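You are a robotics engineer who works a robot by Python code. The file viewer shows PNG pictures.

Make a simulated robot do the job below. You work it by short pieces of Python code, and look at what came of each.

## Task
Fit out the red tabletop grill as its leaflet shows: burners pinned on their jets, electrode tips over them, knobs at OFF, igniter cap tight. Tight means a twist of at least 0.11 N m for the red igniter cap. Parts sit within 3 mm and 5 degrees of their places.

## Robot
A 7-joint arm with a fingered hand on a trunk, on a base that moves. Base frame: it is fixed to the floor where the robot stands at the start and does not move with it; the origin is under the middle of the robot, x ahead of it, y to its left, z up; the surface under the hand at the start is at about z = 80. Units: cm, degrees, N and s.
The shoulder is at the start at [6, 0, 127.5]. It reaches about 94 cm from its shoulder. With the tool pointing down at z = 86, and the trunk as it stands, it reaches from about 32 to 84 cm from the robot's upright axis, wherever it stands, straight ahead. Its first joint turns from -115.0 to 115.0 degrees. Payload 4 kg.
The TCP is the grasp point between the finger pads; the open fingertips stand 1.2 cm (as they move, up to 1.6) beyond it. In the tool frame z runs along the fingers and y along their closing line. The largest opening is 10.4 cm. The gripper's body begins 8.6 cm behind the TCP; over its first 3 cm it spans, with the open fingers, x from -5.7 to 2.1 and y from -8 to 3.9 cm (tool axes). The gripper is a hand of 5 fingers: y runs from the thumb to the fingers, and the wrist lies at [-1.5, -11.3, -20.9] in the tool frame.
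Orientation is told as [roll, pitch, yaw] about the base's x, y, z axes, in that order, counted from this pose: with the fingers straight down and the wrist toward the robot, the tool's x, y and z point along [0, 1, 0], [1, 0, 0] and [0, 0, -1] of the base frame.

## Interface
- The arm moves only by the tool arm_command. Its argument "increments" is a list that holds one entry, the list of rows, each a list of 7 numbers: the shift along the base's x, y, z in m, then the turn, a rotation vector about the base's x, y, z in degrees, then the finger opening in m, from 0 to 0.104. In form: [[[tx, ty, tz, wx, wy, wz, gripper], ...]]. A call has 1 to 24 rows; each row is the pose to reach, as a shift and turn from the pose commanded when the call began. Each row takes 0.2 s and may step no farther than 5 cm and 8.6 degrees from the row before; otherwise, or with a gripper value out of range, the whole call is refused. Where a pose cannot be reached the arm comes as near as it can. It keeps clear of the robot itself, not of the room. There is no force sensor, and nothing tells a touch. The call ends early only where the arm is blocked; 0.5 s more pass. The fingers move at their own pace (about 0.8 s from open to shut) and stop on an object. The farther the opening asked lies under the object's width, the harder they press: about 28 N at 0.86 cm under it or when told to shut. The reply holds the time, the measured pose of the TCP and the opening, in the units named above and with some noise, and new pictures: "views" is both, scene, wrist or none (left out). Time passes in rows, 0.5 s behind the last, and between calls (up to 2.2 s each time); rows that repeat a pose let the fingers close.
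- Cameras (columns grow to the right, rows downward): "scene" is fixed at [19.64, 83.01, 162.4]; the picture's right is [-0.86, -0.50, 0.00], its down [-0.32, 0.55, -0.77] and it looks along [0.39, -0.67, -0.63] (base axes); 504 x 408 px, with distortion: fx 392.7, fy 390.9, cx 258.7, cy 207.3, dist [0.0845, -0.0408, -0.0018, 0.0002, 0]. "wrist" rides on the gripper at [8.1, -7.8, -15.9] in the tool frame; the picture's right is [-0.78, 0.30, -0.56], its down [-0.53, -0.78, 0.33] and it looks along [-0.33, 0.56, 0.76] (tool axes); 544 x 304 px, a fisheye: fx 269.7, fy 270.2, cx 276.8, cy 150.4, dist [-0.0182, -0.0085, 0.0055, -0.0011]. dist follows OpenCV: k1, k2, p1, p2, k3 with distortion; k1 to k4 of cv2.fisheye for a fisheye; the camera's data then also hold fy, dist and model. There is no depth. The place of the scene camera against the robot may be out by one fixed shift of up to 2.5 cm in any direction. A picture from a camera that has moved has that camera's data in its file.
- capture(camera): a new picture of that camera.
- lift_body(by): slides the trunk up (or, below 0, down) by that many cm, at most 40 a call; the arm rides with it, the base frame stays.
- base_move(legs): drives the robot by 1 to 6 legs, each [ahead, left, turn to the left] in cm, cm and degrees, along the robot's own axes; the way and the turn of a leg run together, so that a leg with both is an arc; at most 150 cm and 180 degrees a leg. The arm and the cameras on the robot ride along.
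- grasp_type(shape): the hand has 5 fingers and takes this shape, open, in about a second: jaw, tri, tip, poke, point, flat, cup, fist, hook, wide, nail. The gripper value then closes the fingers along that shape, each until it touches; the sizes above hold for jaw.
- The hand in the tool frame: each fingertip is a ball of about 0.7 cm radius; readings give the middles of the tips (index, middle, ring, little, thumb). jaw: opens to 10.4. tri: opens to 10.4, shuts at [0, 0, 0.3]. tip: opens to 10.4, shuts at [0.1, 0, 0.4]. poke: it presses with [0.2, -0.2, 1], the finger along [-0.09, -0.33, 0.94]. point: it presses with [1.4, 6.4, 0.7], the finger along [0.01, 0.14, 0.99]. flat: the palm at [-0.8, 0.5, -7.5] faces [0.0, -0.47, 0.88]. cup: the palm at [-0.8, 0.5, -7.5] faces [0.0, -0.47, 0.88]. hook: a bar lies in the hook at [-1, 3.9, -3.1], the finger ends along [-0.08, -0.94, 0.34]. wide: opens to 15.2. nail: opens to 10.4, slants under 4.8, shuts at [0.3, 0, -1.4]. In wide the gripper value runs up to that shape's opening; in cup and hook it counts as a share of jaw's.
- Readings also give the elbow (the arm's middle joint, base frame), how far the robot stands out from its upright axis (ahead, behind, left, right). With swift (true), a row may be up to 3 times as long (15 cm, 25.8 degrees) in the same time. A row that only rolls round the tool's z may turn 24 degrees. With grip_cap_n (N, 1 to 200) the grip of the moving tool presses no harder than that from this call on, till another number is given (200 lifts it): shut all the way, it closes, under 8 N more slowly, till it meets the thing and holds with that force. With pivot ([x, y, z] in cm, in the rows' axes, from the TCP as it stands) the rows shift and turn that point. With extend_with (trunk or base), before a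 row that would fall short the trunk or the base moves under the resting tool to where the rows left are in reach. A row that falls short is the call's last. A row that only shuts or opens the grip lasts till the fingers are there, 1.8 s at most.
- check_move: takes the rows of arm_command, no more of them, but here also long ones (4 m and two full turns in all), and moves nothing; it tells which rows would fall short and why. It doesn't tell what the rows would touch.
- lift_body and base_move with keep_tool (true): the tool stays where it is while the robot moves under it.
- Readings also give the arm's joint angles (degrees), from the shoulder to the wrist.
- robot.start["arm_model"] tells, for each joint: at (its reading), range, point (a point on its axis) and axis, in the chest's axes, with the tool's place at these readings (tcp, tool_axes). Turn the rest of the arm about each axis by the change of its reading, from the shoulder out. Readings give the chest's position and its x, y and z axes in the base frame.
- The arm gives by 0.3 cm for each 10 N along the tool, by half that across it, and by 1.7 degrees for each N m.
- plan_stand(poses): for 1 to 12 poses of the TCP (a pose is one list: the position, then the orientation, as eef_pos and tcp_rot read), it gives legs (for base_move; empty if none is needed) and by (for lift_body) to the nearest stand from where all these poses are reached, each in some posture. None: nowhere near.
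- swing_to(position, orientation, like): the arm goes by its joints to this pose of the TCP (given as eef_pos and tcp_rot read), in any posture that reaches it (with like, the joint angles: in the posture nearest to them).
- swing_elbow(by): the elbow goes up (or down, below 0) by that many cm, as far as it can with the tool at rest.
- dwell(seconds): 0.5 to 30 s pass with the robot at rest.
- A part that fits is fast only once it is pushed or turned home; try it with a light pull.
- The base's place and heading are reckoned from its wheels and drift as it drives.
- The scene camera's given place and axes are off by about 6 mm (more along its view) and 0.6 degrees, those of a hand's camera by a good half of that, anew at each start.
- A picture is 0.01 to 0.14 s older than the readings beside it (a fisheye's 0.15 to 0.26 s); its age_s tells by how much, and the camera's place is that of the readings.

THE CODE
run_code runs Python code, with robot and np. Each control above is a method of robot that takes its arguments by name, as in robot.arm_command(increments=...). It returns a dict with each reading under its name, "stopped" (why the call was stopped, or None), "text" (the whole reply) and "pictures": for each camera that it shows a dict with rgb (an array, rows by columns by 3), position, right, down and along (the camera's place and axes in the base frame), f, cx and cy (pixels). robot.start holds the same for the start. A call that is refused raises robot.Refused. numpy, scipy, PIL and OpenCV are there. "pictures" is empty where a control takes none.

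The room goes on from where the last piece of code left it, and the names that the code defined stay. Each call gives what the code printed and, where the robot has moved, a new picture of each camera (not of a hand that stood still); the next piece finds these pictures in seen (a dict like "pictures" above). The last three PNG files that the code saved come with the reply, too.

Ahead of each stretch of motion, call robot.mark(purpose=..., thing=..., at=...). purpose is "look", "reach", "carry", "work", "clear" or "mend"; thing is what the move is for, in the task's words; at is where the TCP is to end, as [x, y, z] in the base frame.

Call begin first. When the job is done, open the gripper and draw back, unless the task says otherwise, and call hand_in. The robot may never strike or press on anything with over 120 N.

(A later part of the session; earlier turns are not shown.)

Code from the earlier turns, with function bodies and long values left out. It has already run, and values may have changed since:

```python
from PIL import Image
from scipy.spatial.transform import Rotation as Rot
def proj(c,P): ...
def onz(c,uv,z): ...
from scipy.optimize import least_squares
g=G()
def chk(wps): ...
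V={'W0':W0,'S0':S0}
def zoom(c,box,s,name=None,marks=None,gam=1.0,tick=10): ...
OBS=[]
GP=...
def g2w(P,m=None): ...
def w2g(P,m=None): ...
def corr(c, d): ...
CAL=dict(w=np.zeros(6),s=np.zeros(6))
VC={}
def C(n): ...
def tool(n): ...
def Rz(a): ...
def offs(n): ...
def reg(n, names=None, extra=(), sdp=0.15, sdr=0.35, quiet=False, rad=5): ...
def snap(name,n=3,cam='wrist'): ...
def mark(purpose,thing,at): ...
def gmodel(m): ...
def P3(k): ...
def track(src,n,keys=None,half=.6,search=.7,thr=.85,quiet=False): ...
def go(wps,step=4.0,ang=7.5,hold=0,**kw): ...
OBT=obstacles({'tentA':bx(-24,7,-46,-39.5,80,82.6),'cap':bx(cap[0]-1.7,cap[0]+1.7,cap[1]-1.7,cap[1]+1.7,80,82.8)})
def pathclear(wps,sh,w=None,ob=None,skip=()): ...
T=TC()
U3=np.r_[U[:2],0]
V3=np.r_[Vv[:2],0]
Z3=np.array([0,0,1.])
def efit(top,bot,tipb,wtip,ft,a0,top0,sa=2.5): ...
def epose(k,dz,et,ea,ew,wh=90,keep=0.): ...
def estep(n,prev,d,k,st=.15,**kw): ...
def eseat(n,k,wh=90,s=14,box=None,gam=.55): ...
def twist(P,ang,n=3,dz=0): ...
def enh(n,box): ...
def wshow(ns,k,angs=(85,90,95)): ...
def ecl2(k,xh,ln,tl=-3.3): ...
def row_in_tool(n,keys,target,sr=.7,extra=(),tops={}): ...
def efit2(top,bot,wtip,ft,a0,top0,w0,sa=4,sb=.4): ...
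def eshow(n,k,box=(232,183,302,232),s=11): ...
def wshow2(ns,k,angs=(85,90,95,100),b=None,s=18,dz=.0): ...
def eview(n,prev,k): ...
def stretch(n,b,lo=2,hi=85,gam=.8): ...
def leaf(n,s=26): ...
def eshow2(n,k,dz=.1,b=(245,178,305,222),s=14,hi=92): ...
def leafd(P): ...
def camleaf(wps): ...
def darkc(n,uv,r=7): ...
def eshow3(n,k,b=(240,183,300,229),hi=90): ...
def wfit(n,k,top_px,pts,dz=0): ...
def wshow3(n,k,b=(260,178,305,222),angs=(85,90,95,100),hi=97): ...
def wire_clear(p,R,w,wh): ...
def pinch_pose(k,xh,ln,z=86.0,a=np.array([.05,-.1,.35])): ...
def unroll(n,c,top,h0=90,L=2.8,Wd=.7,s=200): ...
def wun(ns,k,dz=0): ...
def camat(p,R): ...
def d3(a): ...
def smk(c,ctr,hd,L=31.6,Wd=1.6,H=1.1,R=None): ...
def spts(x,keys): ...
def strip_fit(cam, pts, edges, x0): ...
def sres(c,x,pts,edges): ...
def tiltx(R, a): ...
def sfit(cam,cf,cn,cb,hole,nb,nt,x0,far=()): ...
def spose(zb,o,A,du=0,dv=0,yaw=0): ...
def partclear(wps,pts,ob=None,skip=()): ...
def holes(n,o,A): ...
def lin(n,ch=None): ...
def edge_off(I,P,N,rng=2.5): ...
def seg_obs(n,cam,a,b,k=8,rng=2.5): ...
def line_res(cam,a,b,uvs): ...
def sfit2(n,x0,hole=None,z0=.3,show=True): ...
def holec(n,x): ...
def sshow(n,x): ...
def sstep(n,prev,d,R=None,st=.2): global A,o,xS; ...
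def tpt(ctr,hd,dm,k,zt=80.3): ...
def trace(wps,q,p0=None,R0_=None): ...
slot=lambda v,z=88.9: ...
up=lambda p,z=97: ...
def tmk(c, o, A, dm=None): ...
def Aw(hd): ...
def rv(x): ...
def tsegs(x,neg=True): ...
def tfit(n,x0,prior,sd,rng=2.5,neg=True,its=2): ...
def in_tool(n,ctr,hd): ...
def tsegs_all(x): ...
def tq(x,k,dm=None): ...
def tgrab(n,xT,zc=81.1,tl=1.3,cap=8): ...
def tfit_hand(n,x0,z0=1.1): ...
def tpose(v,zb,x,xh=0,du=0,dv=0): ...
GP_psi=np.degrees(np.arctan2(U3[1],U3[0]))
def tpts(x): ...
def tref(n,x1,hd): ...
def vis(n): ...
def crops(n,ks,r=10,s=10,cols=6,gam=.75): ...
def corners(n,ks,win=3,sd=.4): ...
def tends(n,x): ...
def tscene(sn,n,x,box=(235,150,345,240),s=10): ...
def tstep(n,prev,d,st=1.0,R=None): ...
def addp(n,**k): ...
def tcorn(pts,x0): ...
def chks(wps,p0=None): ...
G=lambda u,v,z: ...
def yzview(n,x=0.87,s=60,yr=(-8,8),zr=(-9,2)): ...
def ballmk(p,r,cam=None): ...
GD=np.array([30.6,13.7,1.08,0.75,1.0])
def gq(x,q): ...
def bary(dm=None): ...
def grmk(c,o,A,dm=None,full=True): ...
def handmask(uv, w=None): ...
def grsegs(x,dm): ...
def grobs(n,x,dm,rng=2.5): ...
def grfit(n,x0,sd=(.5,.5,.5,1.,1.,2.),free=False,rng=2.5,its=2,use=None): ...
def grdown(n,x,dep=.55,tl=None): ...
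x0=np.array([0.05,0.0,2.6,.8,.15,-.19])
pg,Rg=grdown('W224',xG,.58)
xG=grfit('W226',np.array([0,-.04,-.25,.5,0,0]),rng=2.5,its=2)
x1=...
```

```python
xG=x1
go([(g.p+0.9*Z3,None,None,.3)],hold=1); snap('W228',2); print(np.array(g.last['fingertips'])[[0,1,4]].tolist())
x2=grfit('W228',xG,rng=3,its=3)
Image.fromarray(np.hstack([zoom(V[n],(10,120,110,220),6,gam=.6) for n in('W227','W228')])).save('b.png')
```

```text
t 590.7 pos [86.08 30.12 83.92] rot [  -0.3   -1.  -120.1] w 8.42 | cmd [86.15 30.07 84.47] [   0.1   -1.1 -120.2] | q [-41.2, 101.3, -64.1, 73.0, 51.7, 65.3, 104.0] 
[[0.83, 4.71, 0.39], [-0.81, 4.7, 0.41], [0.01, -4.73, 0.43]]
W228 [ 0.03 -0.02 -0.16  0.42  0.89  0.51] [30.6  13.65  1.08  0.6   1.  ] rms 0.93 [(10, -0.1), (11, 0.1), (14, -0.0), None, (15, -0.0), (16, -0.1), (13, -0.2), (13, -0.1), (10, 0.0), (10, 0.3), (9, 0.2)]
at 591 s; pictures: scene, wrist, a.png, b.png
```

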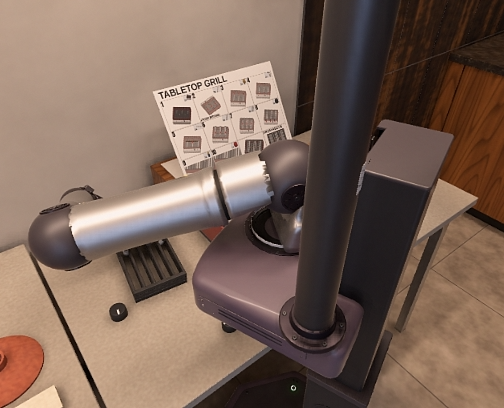

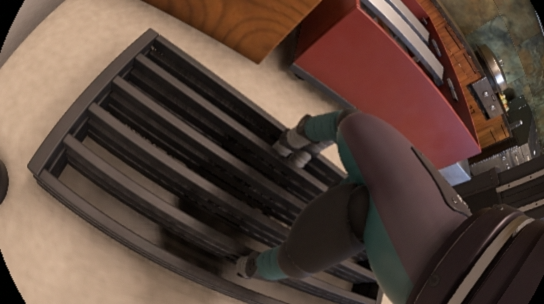

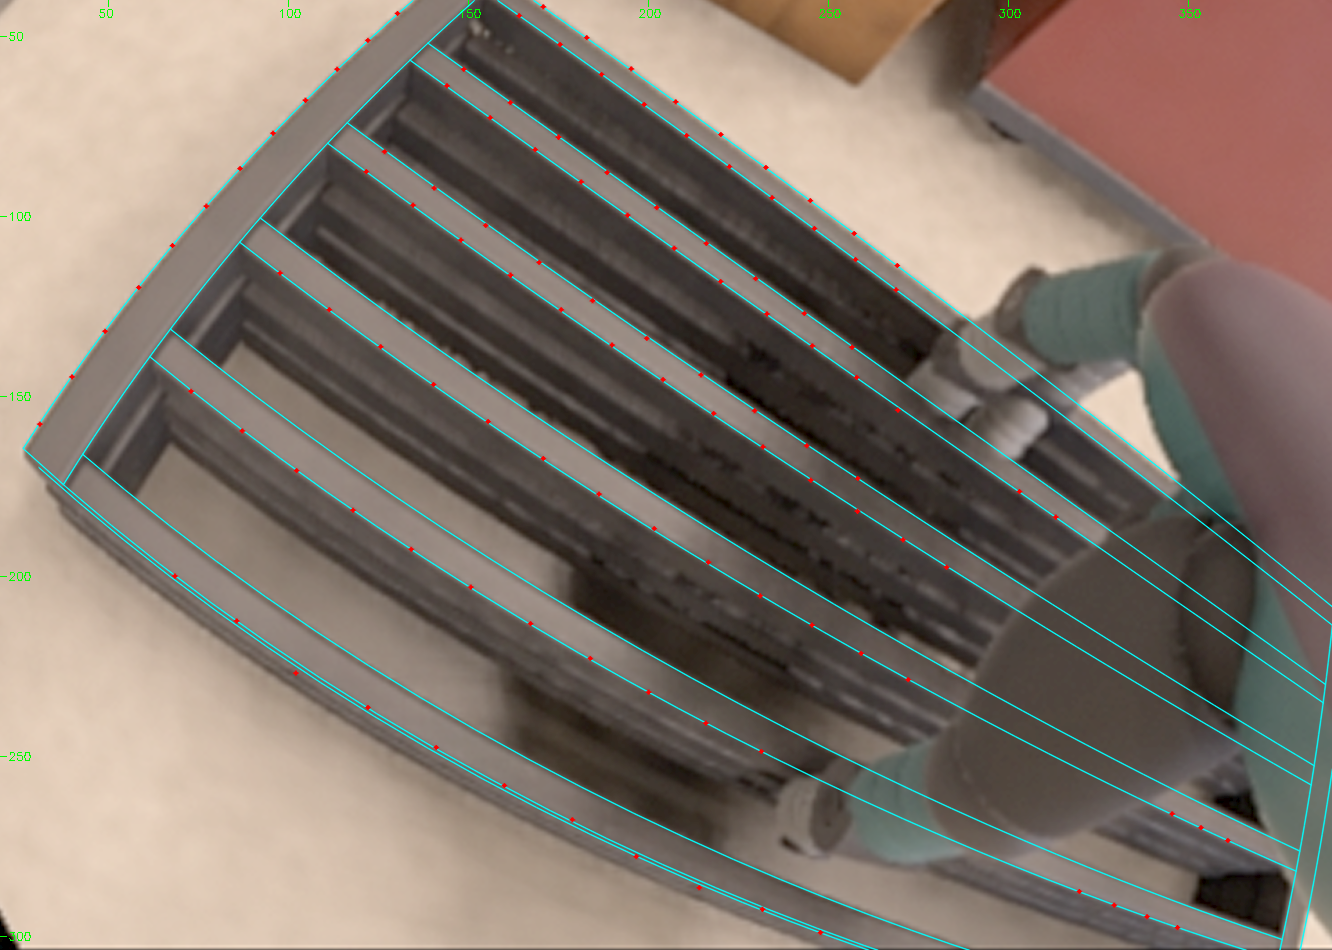

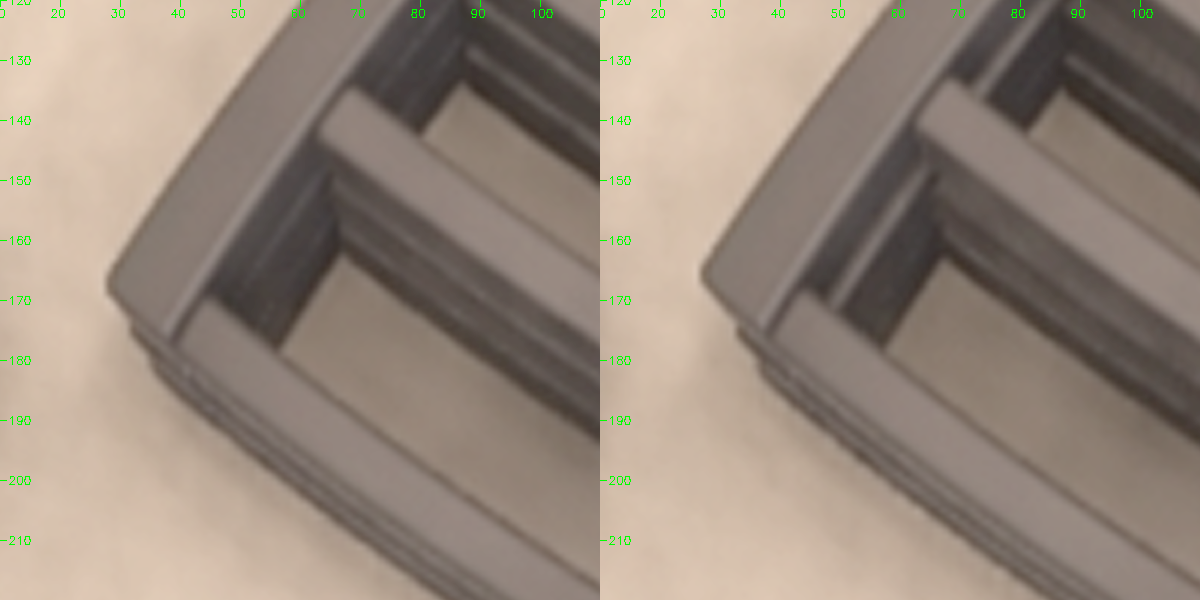

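```python
mark('carry','grate',G(0,-14,91.7))
go([(g.p+1.5*Z3,None,None,.5)],hold=2); snap('W229',2); print(np.array(g.last['fingertips'])[[0,1,4]].tolist())
x3=grfit('W229',x2,rng=3,its=3)
```

```text
t 592.2 pos [86.16 30.12 85.9 ] rot [  -0.2   -1.  -120.1] w 8.45 | cmd [86.15 30.07 85.97] [   0.1   -1.1 -120.2] | q [-41.9, 99.1, -64.6, 75.1, 50.8, 65.8, 102.7] 
[[0.83, 4.71, 0.39], [-0.76, 4.71, 0.43], [0.01, -4.73, 0.43]]
W229 [ 0.03 -0.02 -0.16  0.48  1.43  0.11] [30.6  13.65  1.08  0.6   1.  ] rms 1.0 [(10, -0.0), (12, 0.4), (14, -0.0), None, (16, -0.1), (16, -0.1), (13, -0.1), (13, -0.0), (10, 0.1), (10, 0.6), (9, -0.2)]
at 592 s; pictures: scene, wrist, a.png
```

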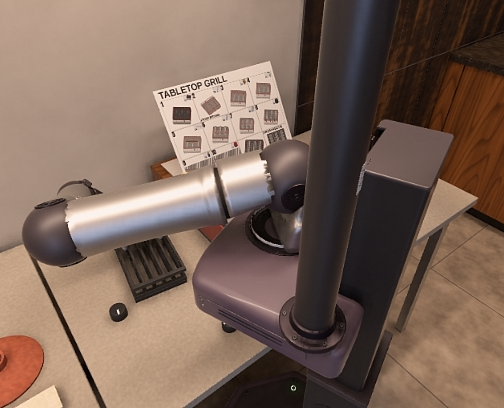

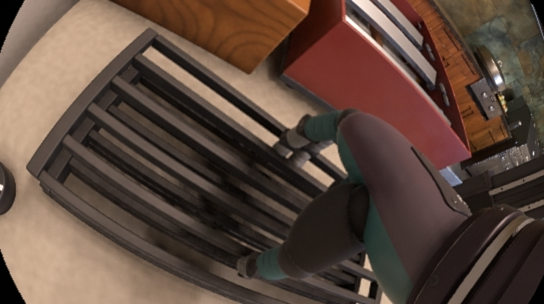

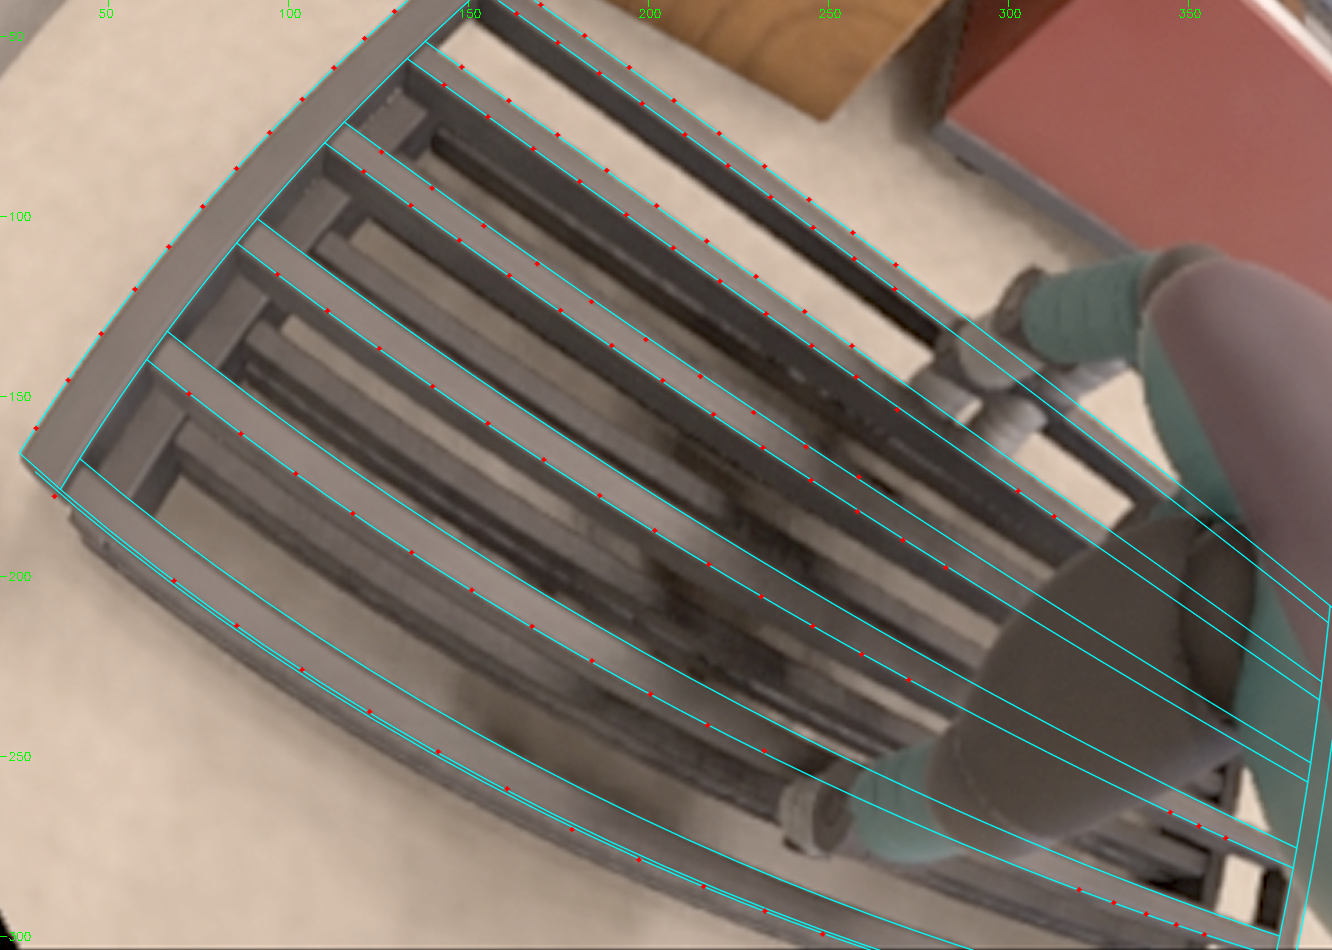

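```python
snap('W230',3); x4=grfit('W230',x3,rng=2.5,its=2)
def grpts(x):
    L,W,H,b,e=GD; P=[gq(x,(a,y,H/2)) for a in np.linspace(-L/2+.5,L/2-.5,16) for y in np.linspace(-W/2+.5,W/2-.5,7)]
    return np.c_[np.array(P),np.full(len(P),.6)]
def grpose(v,zt,x,du=0):
    Rw=Aw(GP_psi); R=Rw@rv(x[3:6]).T; return g2w(np.array([du,v,zt]))-R@x[:3],R
def grends(n,x):
    p,R=tool(n); L,W,H=GD[:3]; E=np.array([w2g(p+R@gq(x,(a*L/2,b*W/2,H))) for a,b in((1,-1),(1,1),(-1,1),(-1,-1))]); print('bottom corners BL BR FR FL',E.round(2).tolist(),'ctr',E.mean(0).round(2),'yaw',np.degrees(np.arctan2(*(E[0]+E[1]-E[2]-E[3])[[1,0]])).round(2)); return E
pT,RT=grpose(-14,94.9,x4)
gc=w2g(g.p); print(gc)
wps=[(G(gc[0]-3,gc[1]+.5,90.5),None,None,1.5),(G(8,37,94.5),Rz(3)@g.R,None,2),(G(1.5,31,96),RT,None,2.5),(G(0,15,96),RT,None,3),(G(0,-8,95.6),RT,None,3),(pT,RT,None,1.5)]
OBT2={k:v for k,v in OBT.items() if k!='grates'}
partclear(wps,grpts(x4),OBT2); pathclear(wps,'tri',8.4,OBT2); chk(wps); trace(wps,np.array(g.last['joint angles'])); print({k:OBT[k] for k in OBT if 'blo' in k or 'wall' in k})
```

```text
W230 [ 0.03 -0.02 -0.15  0.44  1.43  0.12] [30.6  13.65  1.08  0.6   1.  ] rms 0.81 [(10, -0.0), (12, 0.1), (14, -0.0), None, (16, -0.1), (16, -0.1), (13, -0.1), (14, -0.0), (10, 0.1), (10, 0.6), (9, -0.2)]
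[16.213 38.205 85.969]
part clear (1.38, 'right', 31, array([ 51.6, -12.4,  94.8]))
min clear 2.1 ('index', 'right') row 31 of 32
every row is in reach
fingertips at the last pose, as now bent (base frame): [[50.7, -17.1, 94.3], [49.2, -16.4, 94.3], [49.7, -11.0, 101.2], [48.6, -10.5, 101.8], [53.5, -8.0, 94.3]]
end q [ 40.  62. -34. 105.  46.  -3.  11.] min margin 23 max err 0.0
{'block': array([26.25,  0.  , 85.7 ,  8.75, 24.  ,  5.7 ])}
at 592 s; pictures: scene, wrist, a.png
```

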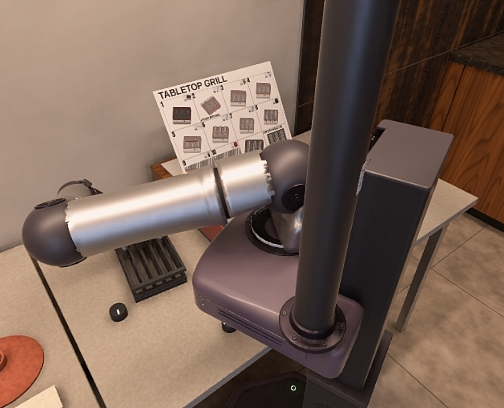

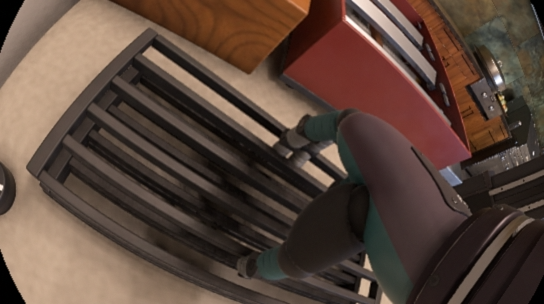

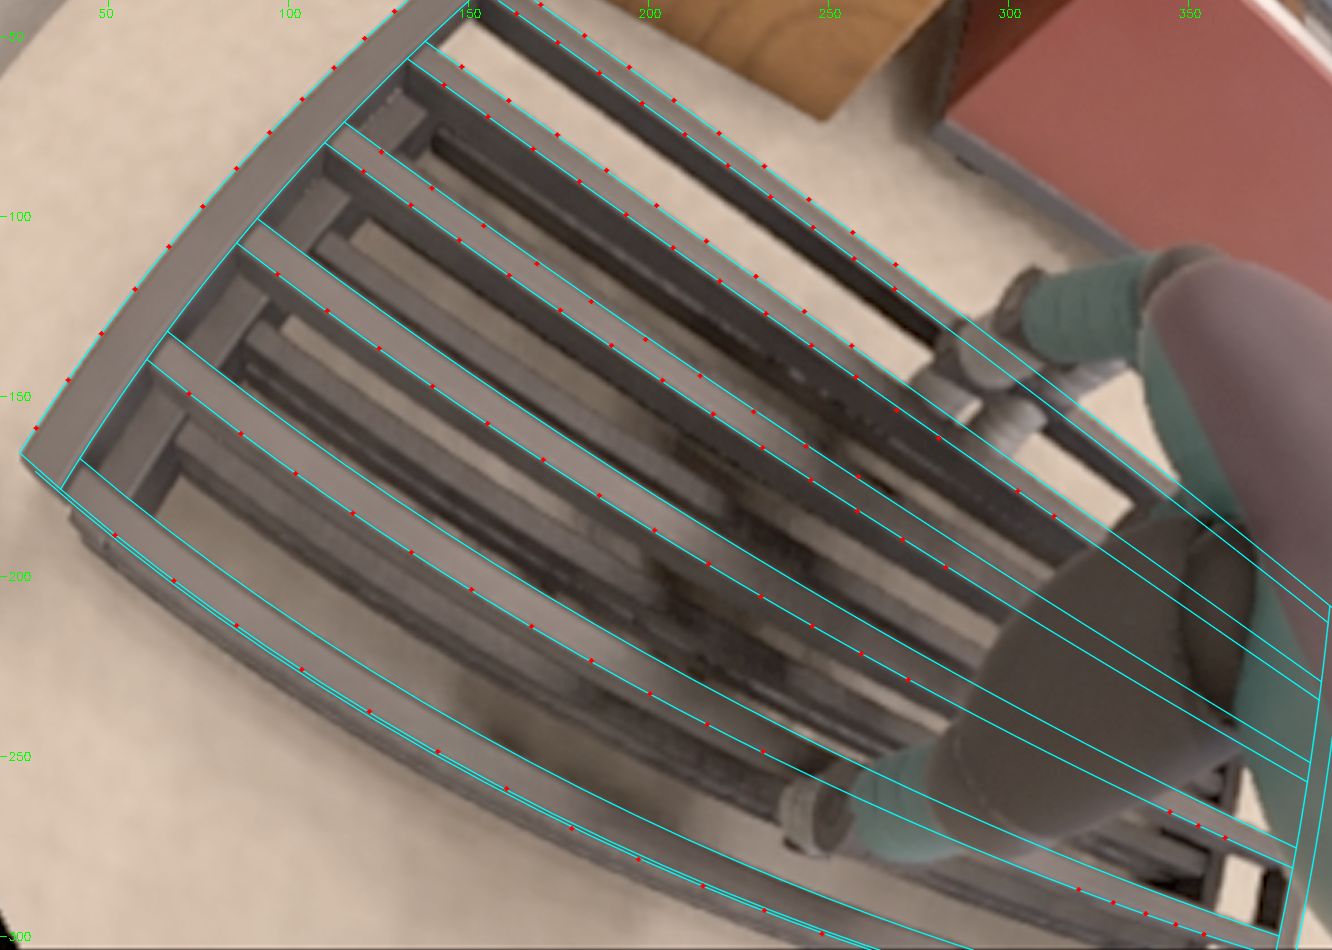

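```python
go([(g.p+1*Z3,None,None,1.0)]+wps[:2]+[(G(3,33,95.7),RT,None,2),(G(2,31.5,96),RT,None,1.5)],hold=0); snap('W231',2); print(np.array(g.last['fingertips'])[[0,1,4]].tolist())
x5=grfit('W231',x4,rng=3,its=3)
q=np.array(g.last['joint angles'])
for v in (20,10,0,-7,-14):
    q=trace([(G(0,v,95.8),RT,8)],q,p0=G(0,v+8,95.8),R0_=RT)
```

```text
t 596.0 pos [70.52 29.29 95.87] rot [  -1.4   -0.5 -111.9] w 8.43 | cmd [70.46 29.13 96.  ] [  -1.4   -0.4 -111.7] | q [-60.6, 83.9, -63.9, 117.3, 55.0, 49.6, 78.1] 
[[0.83, 4.71, 0.39], [-0.9, 4.69, 0.37], [0.05, -4.68, 0.37]]
W231 [ 0.04 -0.05 -0.16  0.78  1.58  0.78] [30.6  13.65  1.08  0.6   1.  ] rms 1.66 [(9, -0.6), (12, 1.6), (14, -0.1), None, (11, -0.3), (15, -0.2), (13, -0.1), (13, 0.0), (10, 0.1), (9, 0.4), (9, 0.3)]
end q [-44.  80. -59. 128.  66.  30.  53.] min margin 24 max err 0.0
end q [-18.  71. -52. 127.  78.  13.  22.] min margin 24 max err 0.0
end q [ 16.  59. -37. 121.  61.  -6.  15.] min margin 27 max err 0.0
end q [ 30.  59. -35. 114.  53.  -6.  11.] min margin 32 max err 0.0
end q [ 39.  61. -35. 105.  49.  -3.   8.] min margin 40 max err 0.0
at 596 s; pictures: scene, wrist, a.png
```

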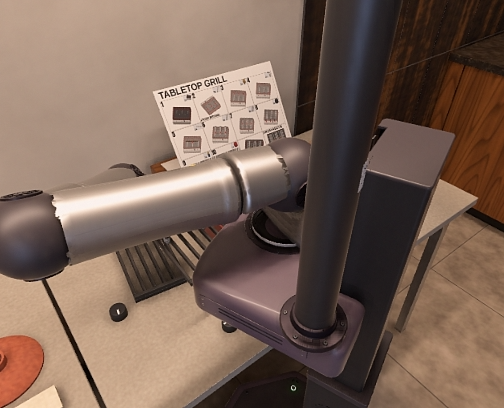

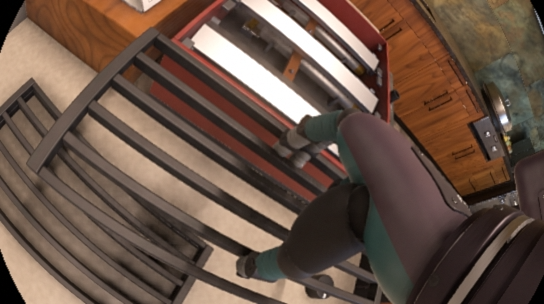

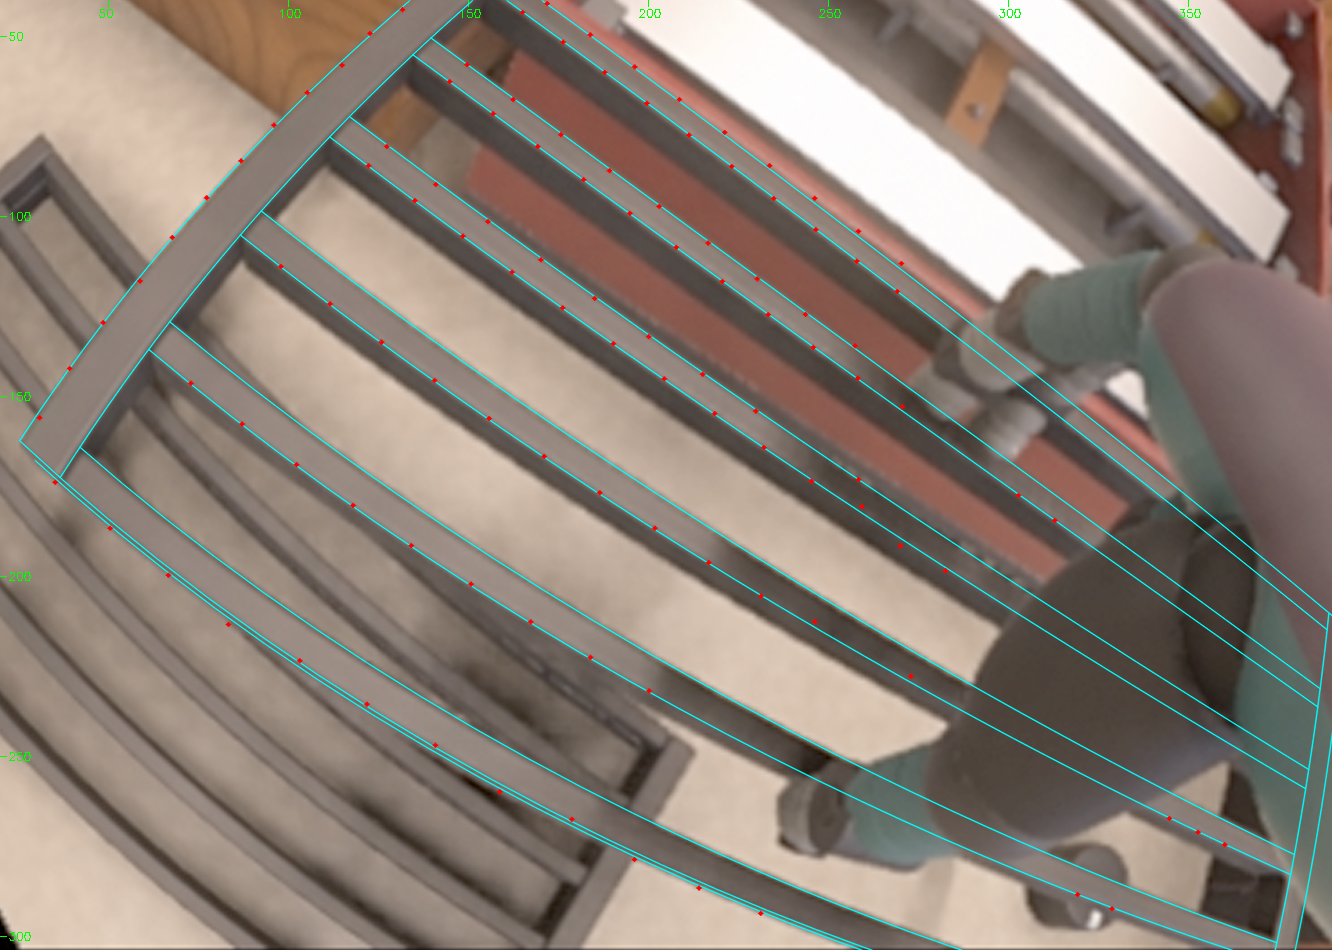

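```python
xG=x5
pT,RT=grpose(-14,94.7,xG)
go([(G(1.2,29,95.9),None,None,1.3),(G(0,20,95.6),RT,None,2.2),(G(0,-9,95.4),RT,None,2.3),(G(0,-13,95),RT,None,1.5),(pT,RT,None,.8)],hold=1); snap('W232',3); print(np.array(g.last['fingertips'])[[0,1,4]].tolist())
x6=grfit('W232',xG,rng=3,its=3)
vis('W232')
```

```text
t 600.5 pos [59.53  6.86 95.54] rot [  -1.9   -0.7 -111.3] w 8.42 | cmd [59.35  6.78 95.51] [  -1.6   -0.8 -111. ] | q [-7.4, 67.5, -47.6, 125.5, 79.1, 5.6, 13.9] 
t 604.8 pos [ 51.51 -12.5   94.37] rot [  -1.9   -0.7 -111.3] w 8.4 | cmd [ 51.63 -12.4   94.54] [  -1.6   -0.8 -111. ] | q [41.4, 61.7, -31.6, 104.9, 59.7, -5.7, -2.6] 
[[0.73, 4.68, 0.34], [-0.9, 4.69, 0.37], [0.0, -4.65, 0.51]]
W232 [ 0.05 -0.12 -0.15  1.07  1.61  0.55] [30.6  13.65  1.08  0.6   1.  ] rms 1.02 [(10, -0.4), (12, 0.6), (14, 0.0), None, (13, -0.2), (15, -0.1), (13, -0.0), (14, 0.1), (10, 0.1), (10, 0.2), (9, 0.1)]
padM [ 61.3 291.2]; padR [126.1 166.9]; sockR [305.4 239.2]; stemR [368.9 284.1]; fRl [287.1 271.6]; rRl [160.1 204.1]; fRr [295.2 245.5]; rRr [176.1 175.1]; pegR [185.3 280.3]; rimBR [142.2  33.8]; rimFR [381.1 215. ]; flBR [126.1  96.5]; panFR [382.6 243.1]; panBR [350.7 221.6]; gBM2 [ 28.  222.3]; gBM3 [ 43.  194.7]; gBR0 [ 48.6 185.1]; gBR1 [ 65.5 159. ]; gBR2 [130.8  77.6]; gBR3 [146.3  61.6]; gFR2 [358.7 235.4]; gFR3 [361.7 218.2]; def vis(n):
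    c=C(n); gmm=gmodel(GP)
    for k in gmm:
        u=proj(c,g2w(gmm[k]))
        if 0<u[0]<400 and 0<u[1]<304: print(k,u.round(1),end='; ')

at 605 s; pictures: scene, wrist, a.png
```

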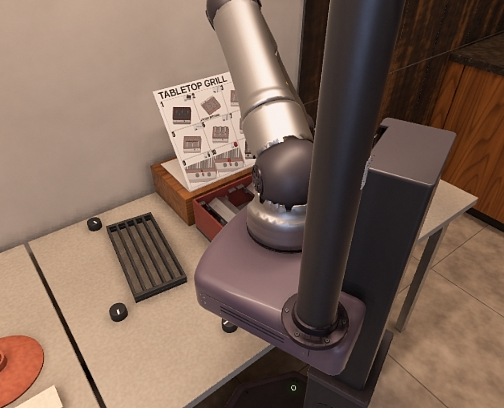

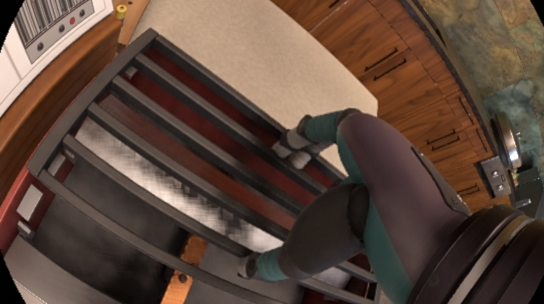

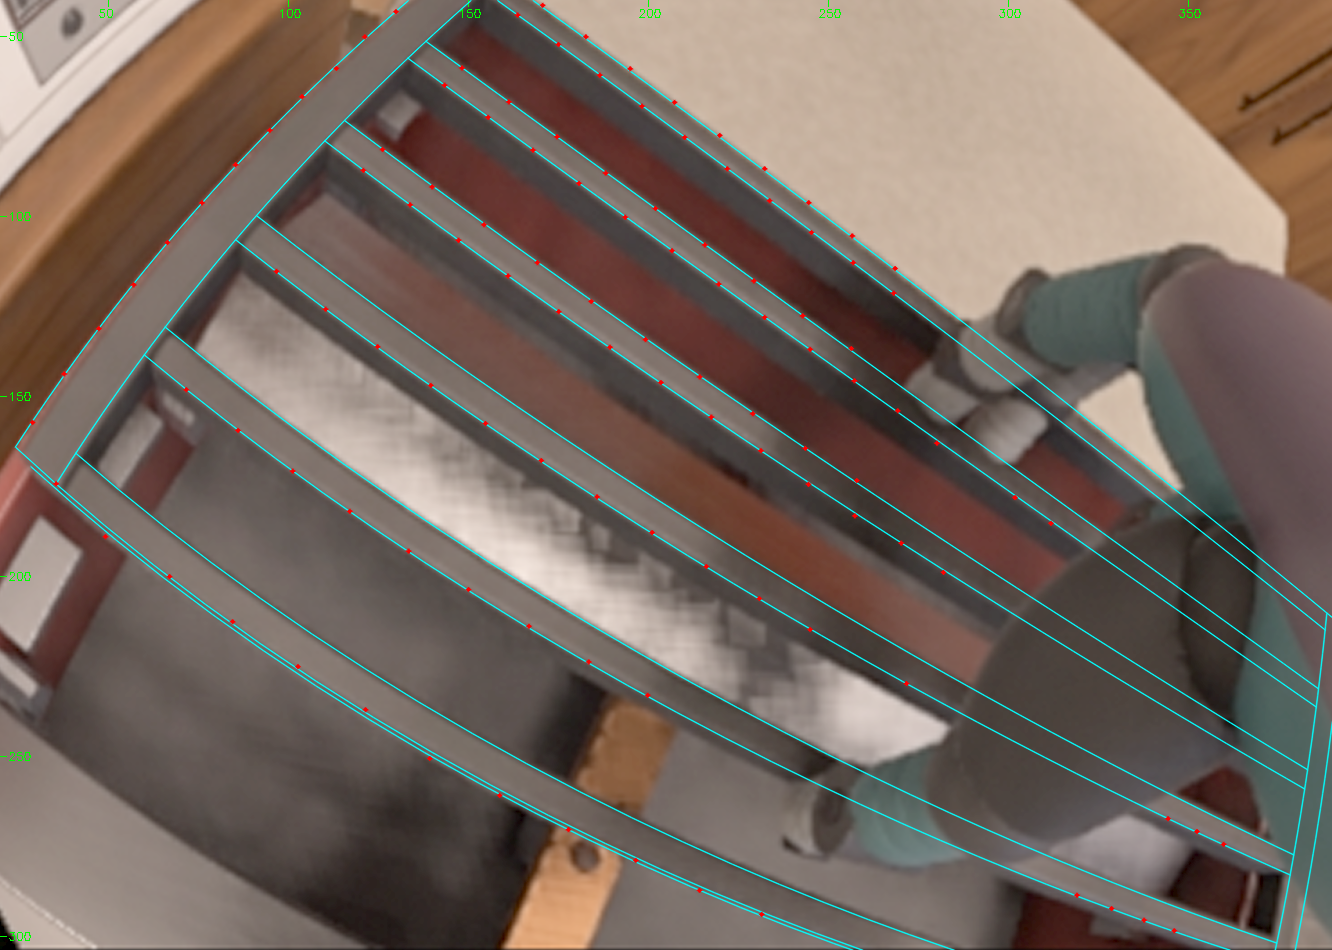

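```python
xG=x6
n='W232'
Image.fromarray(np.vstack([np.hstack([zoom(V[n],b,10,gam=.6,tick=5) for b in((10,175,70,235),(40,135,100,195))]),np.hstack([zoom(V[n],b,10,gam=.6,tick=5) for b in((105,40,165,100),(155,244,215,304))])])).save('a.png')
zoom(V[n],(320,244,400,304),12,'b.png',gam=.6,tick=5); print(gmodel(GP)['pegR'],gmodel(GP)['rimFR'],GP)
```

```text
(np.float64(1.489235346489095), np.float64(-6.976059074663873), np.float64(87.66462716874432)) (np.float64(-16.049930278452596), np.float64(-21.49954373192666), np.float64(92.5055337161819)) {'x': np.float64(56.88902729357844), 'y': np.float64(0.6340754794401318), 'psi': np.float64(-21.830720590837164), 's': np.float64(13.982668492867585), 'padu': np.float64(10.681156625631022), 'padz': np.float64(83.9210401981838), 'socku': np.float64(-11.97803384898615), 'sockv': np.float64(-3.611358511659056), 'sockz': np.float64(84.19888941701394), 'ru': np.float64(6.024545429460985), 'fu': np.float64(-9.686177816631208), 'pw': np.float64(1.6665104666912693), 'pz': np.float64(85.57591678363329), 'pegu': np.float64(1.489235346489095), 'pegv': np.float64(6.976059074663873), 'pegz': np.float64(87.66462716874432), 'a': np.float64(16.049930278452596), 'b': np.float64(21.49954373192666), 'rimz': np.float64(92.5055337161819), 'ai': np.float64(15.519047264156162), 'bi': np.float64(20.934921525322284), 'flz': np.float64(82.83982465043849), 'stemu': np.float64(-20.665363156246343), 'stemz': np.float64(89.01599079048823), 'tubeu': np.float64(-20.70808573125633), 'tubev': np.float64(-6.985461486780978), 'tubez': np.float64(91.1095903125113), 'panu': np.float64(-24.333774080749624), 'panz': np.float64(87.58484728049831), 'lu': np.float64(14.305709385717293), 'l1': np.float64(4.31745598501256), 'l2': np.float64(6.588355674570498), 'lz': np.float64(90.9065389964584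)}
at 605 s; pictures: a.png, b.png
```

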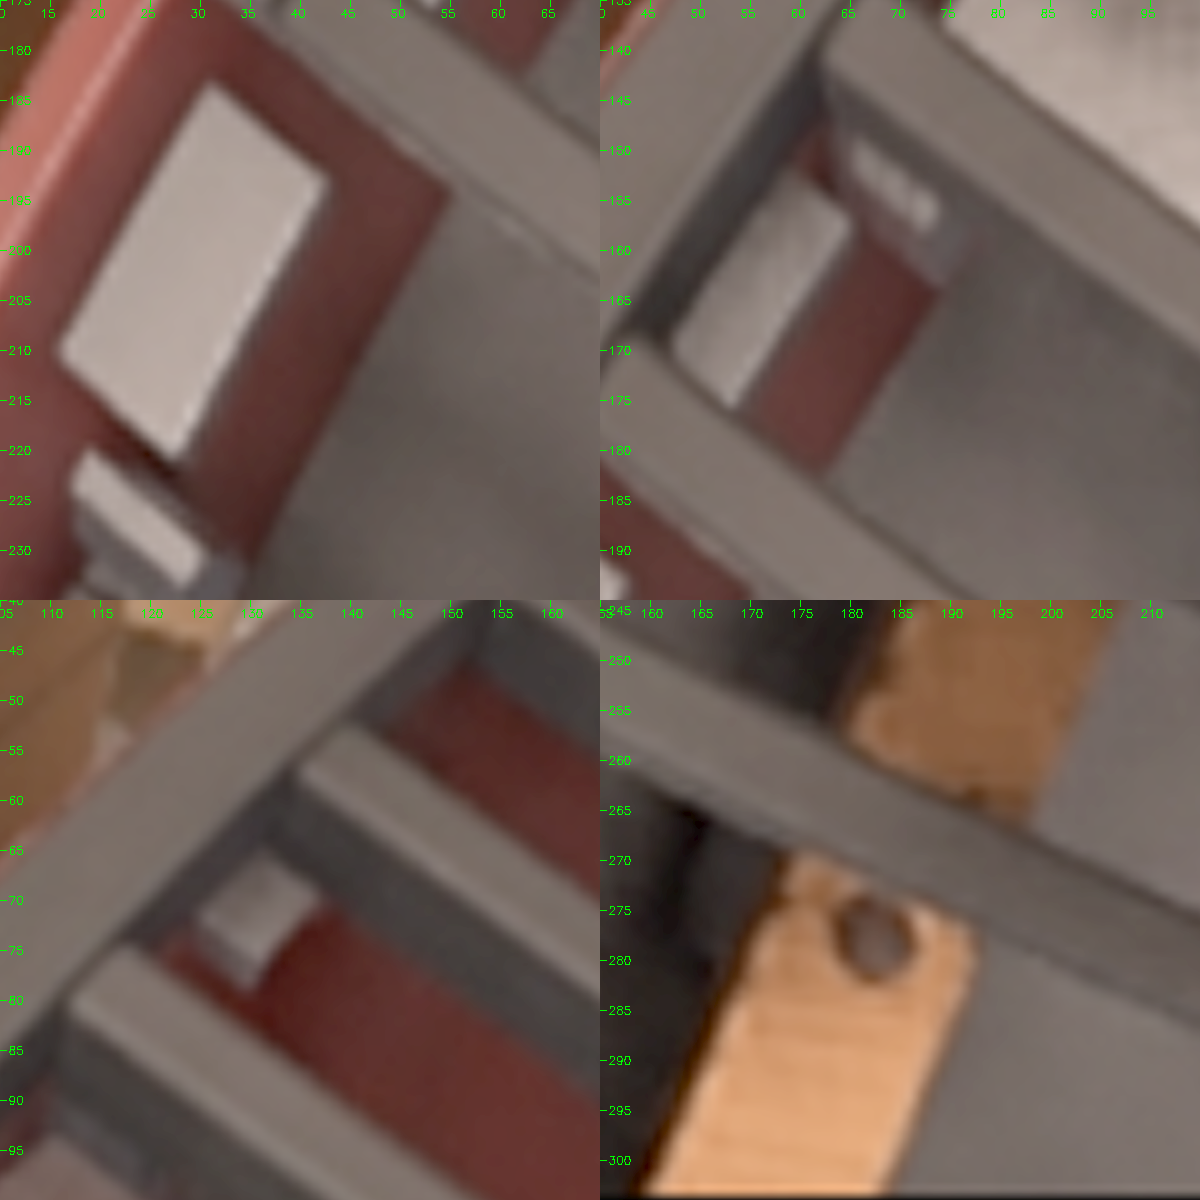

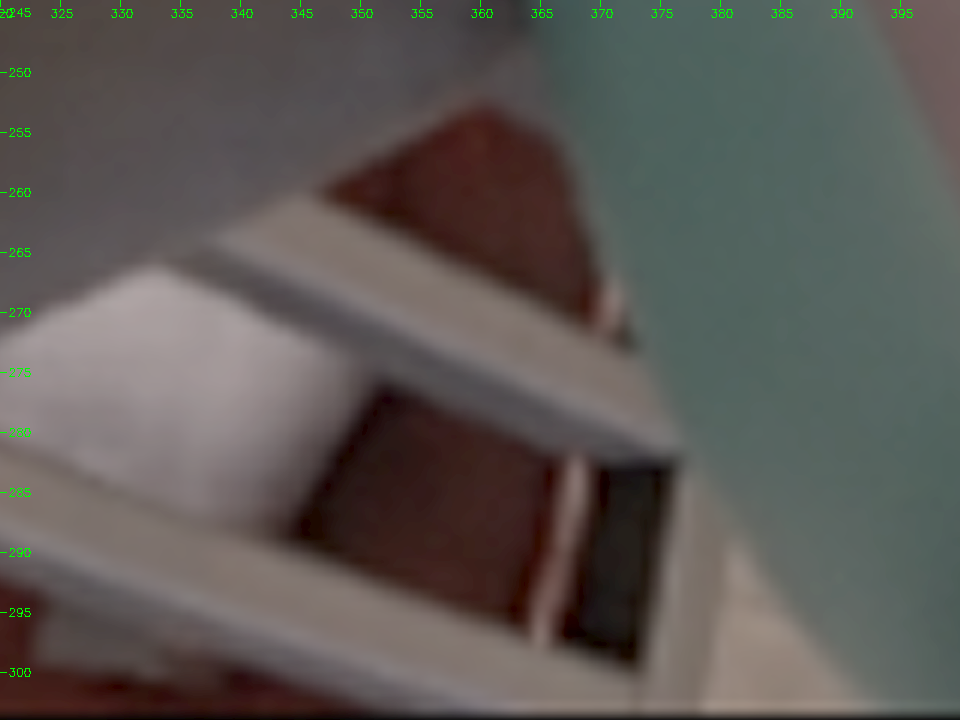

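```python
addp('W232',gBM2=(27.8,221.3,.4),gBM3=(43.3,193.0,.4),gBR1=(65.4,157.3,.4),gBR2=(130.5,76.3,.6),pegR=(182.6,277.6,.6))
reg('W232',sdp=.25,sdr=.5); E=grends('W232',xG)
c=C('W232'); print(proj(c,np.array([G(-15.52,v,92.5) for v in(-14,-13,-12,-11)])).round(1))
print(w2g(onz(c,(365.7,290),92.5)))
```

```text
W232 reg [ 0.   -0.13 -0.18 -0.48  0.39 -0.39] res {'gBM2': [0.3, -0.8], 'gBM3': [-0.4, 0.1], 'gBR1': [-0.1, 0.2], 'gBR2': [-0.2, 0.2], 'pegR': [1.1, 0.3]} offs [ 0.07 -0.08 -0.22] [-0.73 -0.93  0.31]
bottom corners BL BR FR FL [[15.22, -7.07, 93.61], [15.19, -20.72, 93.46], [-15.4, -20.68, 94.05], [-15.38, -7.03, 94.2]] ctr [ -0.09 -13.87  93.83] yaw -0.08
[[366.  271.1]
 [364.3 279.5]
 [362.5 288. ]
 [360.6 296.5]]
[-16.204 -11.922  92.5  ]
at 605 s; pictures: none, as the robot has not moved
```

```python
def regl(n,lines=(),sdp=.25,sdr=.5):
    gm_=gmodel(GP); base=corr(V[n],CAL['w']); VC.setdefault(n,np.zeros(6))
    ob=[o for o in OBS if o[0]==n and o[1] in gm_]
    P=np.array([g2w(gm_[o[1]]) for o in ob]); U_=np.array([o[2] for o in ob]); S=np.array([o[3] for o in ob])[:,None]
    def f(x):
        c=corr(base,x); return np.r_[((proj(c,P)-U_)/S).ravel(),np.concatenate([line_res(c,a,b,uv)/.5 for a,b,uv in lines]+[[]]),x/([sdp]*3+[sdr]*3)]
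    r=least_squares(f,VC[n],loss='soft_l1',f_scale=2); VC[n]=r.x; c=C(n); e=proj(c,P)-U_; dp,dR=offs(n)
    print(n,'reg',r.x.round(2),'res',{ob[i][1]:e[i].round(1).tolist() for i in range(len(e))},[line_res(c,a,b,uv).round(1).tolist() for a,b,uv in lines],'offs',dp.round(2),Rot.from_matrix(dR).as_rotvec(degrees=True).round(2))
Lf=(G(-15.52,-21,92.5),G(-15.52,21,92.5)); Lfo=(G(-16.05,-21,92.5),G(-16.05,21,92.5))
Lb=(G(15.52,-21,92.5),G(15.52,21,92.5)); Lbo=(G(16.05,-21,92.5),G(16.05,21,92.5))
print(proj(C('W232'),np.array([G(15.52,v,92.5) for v in(-6,-5,-4,-3)])).round(1),proj(C('W232'),np.array([G(16.05,v,92.5) for v in(-6,-5,-4,-3)])).round(1))
regl('W232',[Lf+(np.array([(366.8,283),(364.0,296.5)]),),Lfo+(np.array([(369.2,283),(366.3,297)]),)]); E=grends('W232',xG)
zoom(V['W232'],(340,260,400,304),14,'b.png',gam=.6,tick=5,marks=grmk(T,xG[:3],rv(xG[3:]))+[(proj(C('W232'),np.linspace(*L_,100)),(255,255,0)) for L_ in(Lf,Lfo)]);
zoom(V['W232'],(0,20,200,240),5,'a.png',gam=.6,tick=20,marks=[(proj(C('W232'),np.linspace(*L_,100)),(255,255,0)) for L_ in(Lb,Lbo)]);
```

```text
[[ 21.  184.8]
 [ 13.8 197.7]
 [  6.9 210.7]
 [  0.5 223.7]] [[ 15.8 179.9]
 [  8.5 192.6]
 [  1.6 205.5]
 [ -4.8 218.5]]
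W232 reg [ 0.11  0.03 -0.02 -0.31 -0.15  0.04] res {'gBM2': [0.2, -0.7], 'gBM3': [-0.4, 0.2], 'gBR1': [-0.1, 0.2], 'gBR2': [-0.1, -0.1], 'pegR': [2.3, 0.8]} [[-0.3, -0.4], [0.2, 0.1]] offs [ 0.1 -0.1  0. ] [-0.48 -0.26  0.35]
bottom corners BL BR FR FL [[15.19, -7.07, 93.58], [15.16, -20.72, 93.43], [-15.44, -20.66, 93.63], [-15.41, -7.01, 93.79]] ctr [ -0.12 -13.87  93.61] yaw -0.12
at 605 s; pictures: b.png, a.png
```

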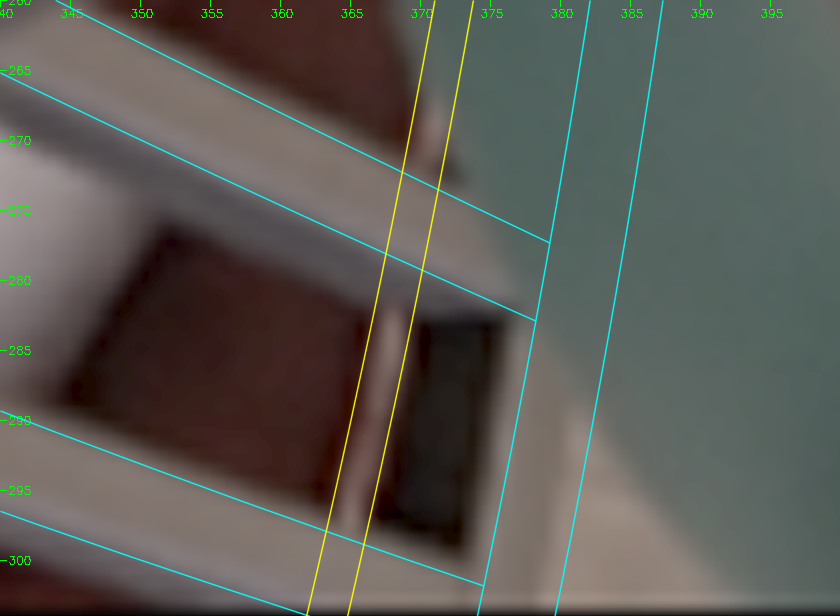

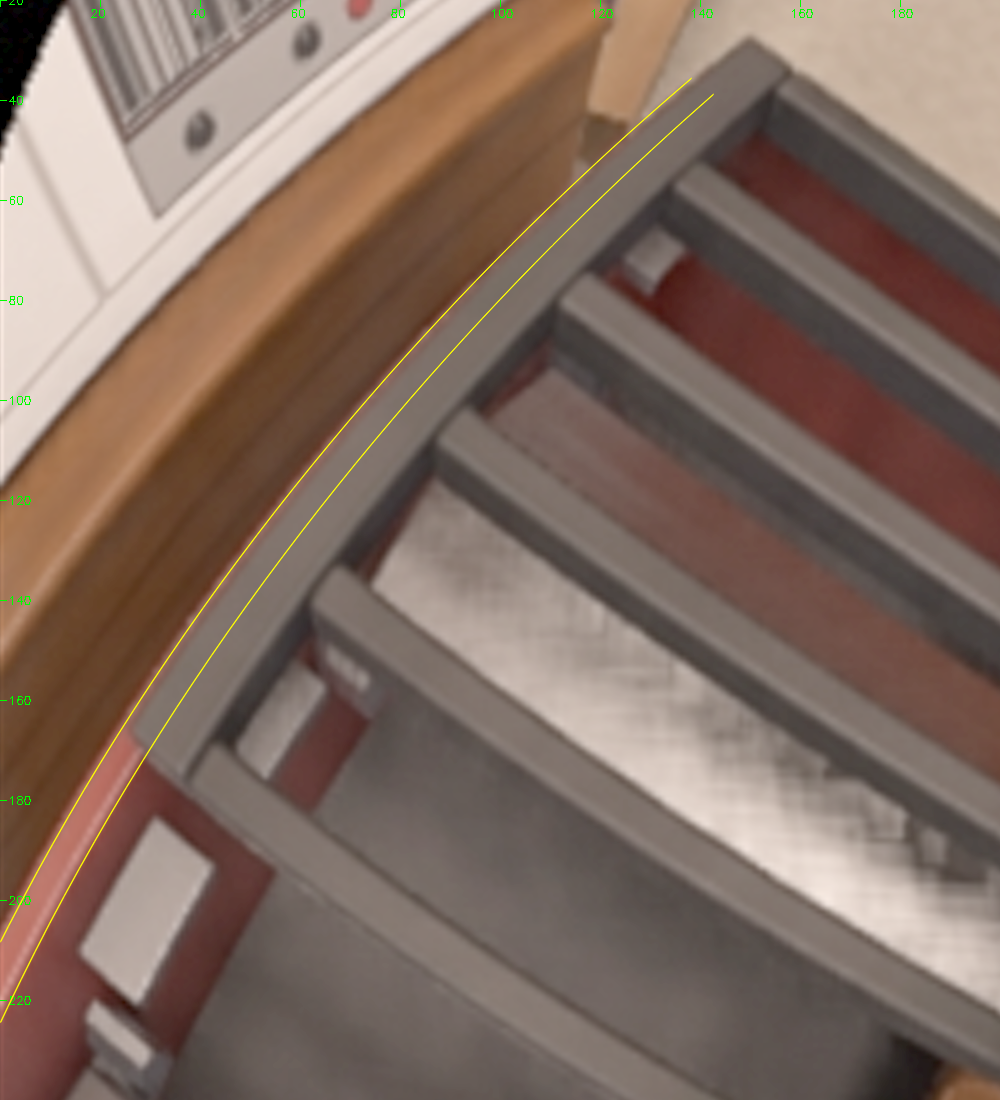

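```python
def grstep(n,prev,d,R=None,st=.6,keys=None):
    global xG
    go([(g.p+d*np.array([1,1,.2]),R,None,st),(g.p+d,R,None,st)],hold=1); snap(n,2); VC[n]=VC[prev].copy(); print(np.array(g.last['fingertips'])[[0,1,4]].tolist())
    xG=grfit(n,xG,rng=2,its=2); track(prev,n,keys); vis(n); grends(n,xG)
grstep('W233','W232',0.08*U3-0.06*V3-1.55*Z3,R=rv(-.5*U3-.35*V3+.1*Z3)@g.R)
```

```text
t 606.1 pos [ 51.62 -12.71  92.83] rot [  -1.6   -1.1 -110.8] w 8.35 | cmd [ 51.68 -12.48  92.99] [  -1.2   -1.3 -110.9] | q [43.6, 63.3, -28.9, 104.1, 53.9, -8.4, 2.7] 
[[0.73, 4.68, 0.34], [-0.9, 4.69, 0.37], [0.11, -4.81, 0.45]]
W233 [ 0.38 -0.1   0.    0.7   0.49  0.68] [30.6  13.65  1.08  0.6   1.  ] rms 2.02 [(11, -0.5), (13, -0.5), (14, 0.1), None, (15, -0.1), (14, 0.1), (10, 0.2), (10, 0.1), (7, 0.1), (6, 0.3), (6, 0.0)]
tracked {'gBM2': 0.99, 'gBM3': 0.99, 'pegR': 0.88}
padM [ 57.7 292.4]; padR [127.3 161.7]; sockR [313.5 238.3]; stemR [378.7 284.2]; fRl [295.4 272. ]; rRl [162.9 200.7]; fRr [303.6 244.7]; rRr [179.9 170.3]; pegR [189.6 281.4]; rimBR [146.2  21.6]; rimFR [391.6 212.6]; flBR [128.   89.4]; panFR [391.4 242.2]; panBR [359.8 220. ]; gBM2 [ 21.2 217.6]; gBM3 [ 37.6 188.2]; gBR0 [ 43.9 177.9]; gBR1 [ 62.4 150.2]; gBR2 [133.5  66.4]; gBR3 [150.   50.6]; gFR2 [369.3 233.7]; gFR3 [372.  216.1]; bottom corners BL BR FR FL [[15.45, -7.12, 91.56], [15.49, -20.77, 91.58], [-15.1, -20.87, 92.24], [-15.14, -7.22, 92.22]] ctr [  0.17 -13.99  91.9 ] yaw 0.18
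at 606 s; pictures: scene, wrist, a.png
```

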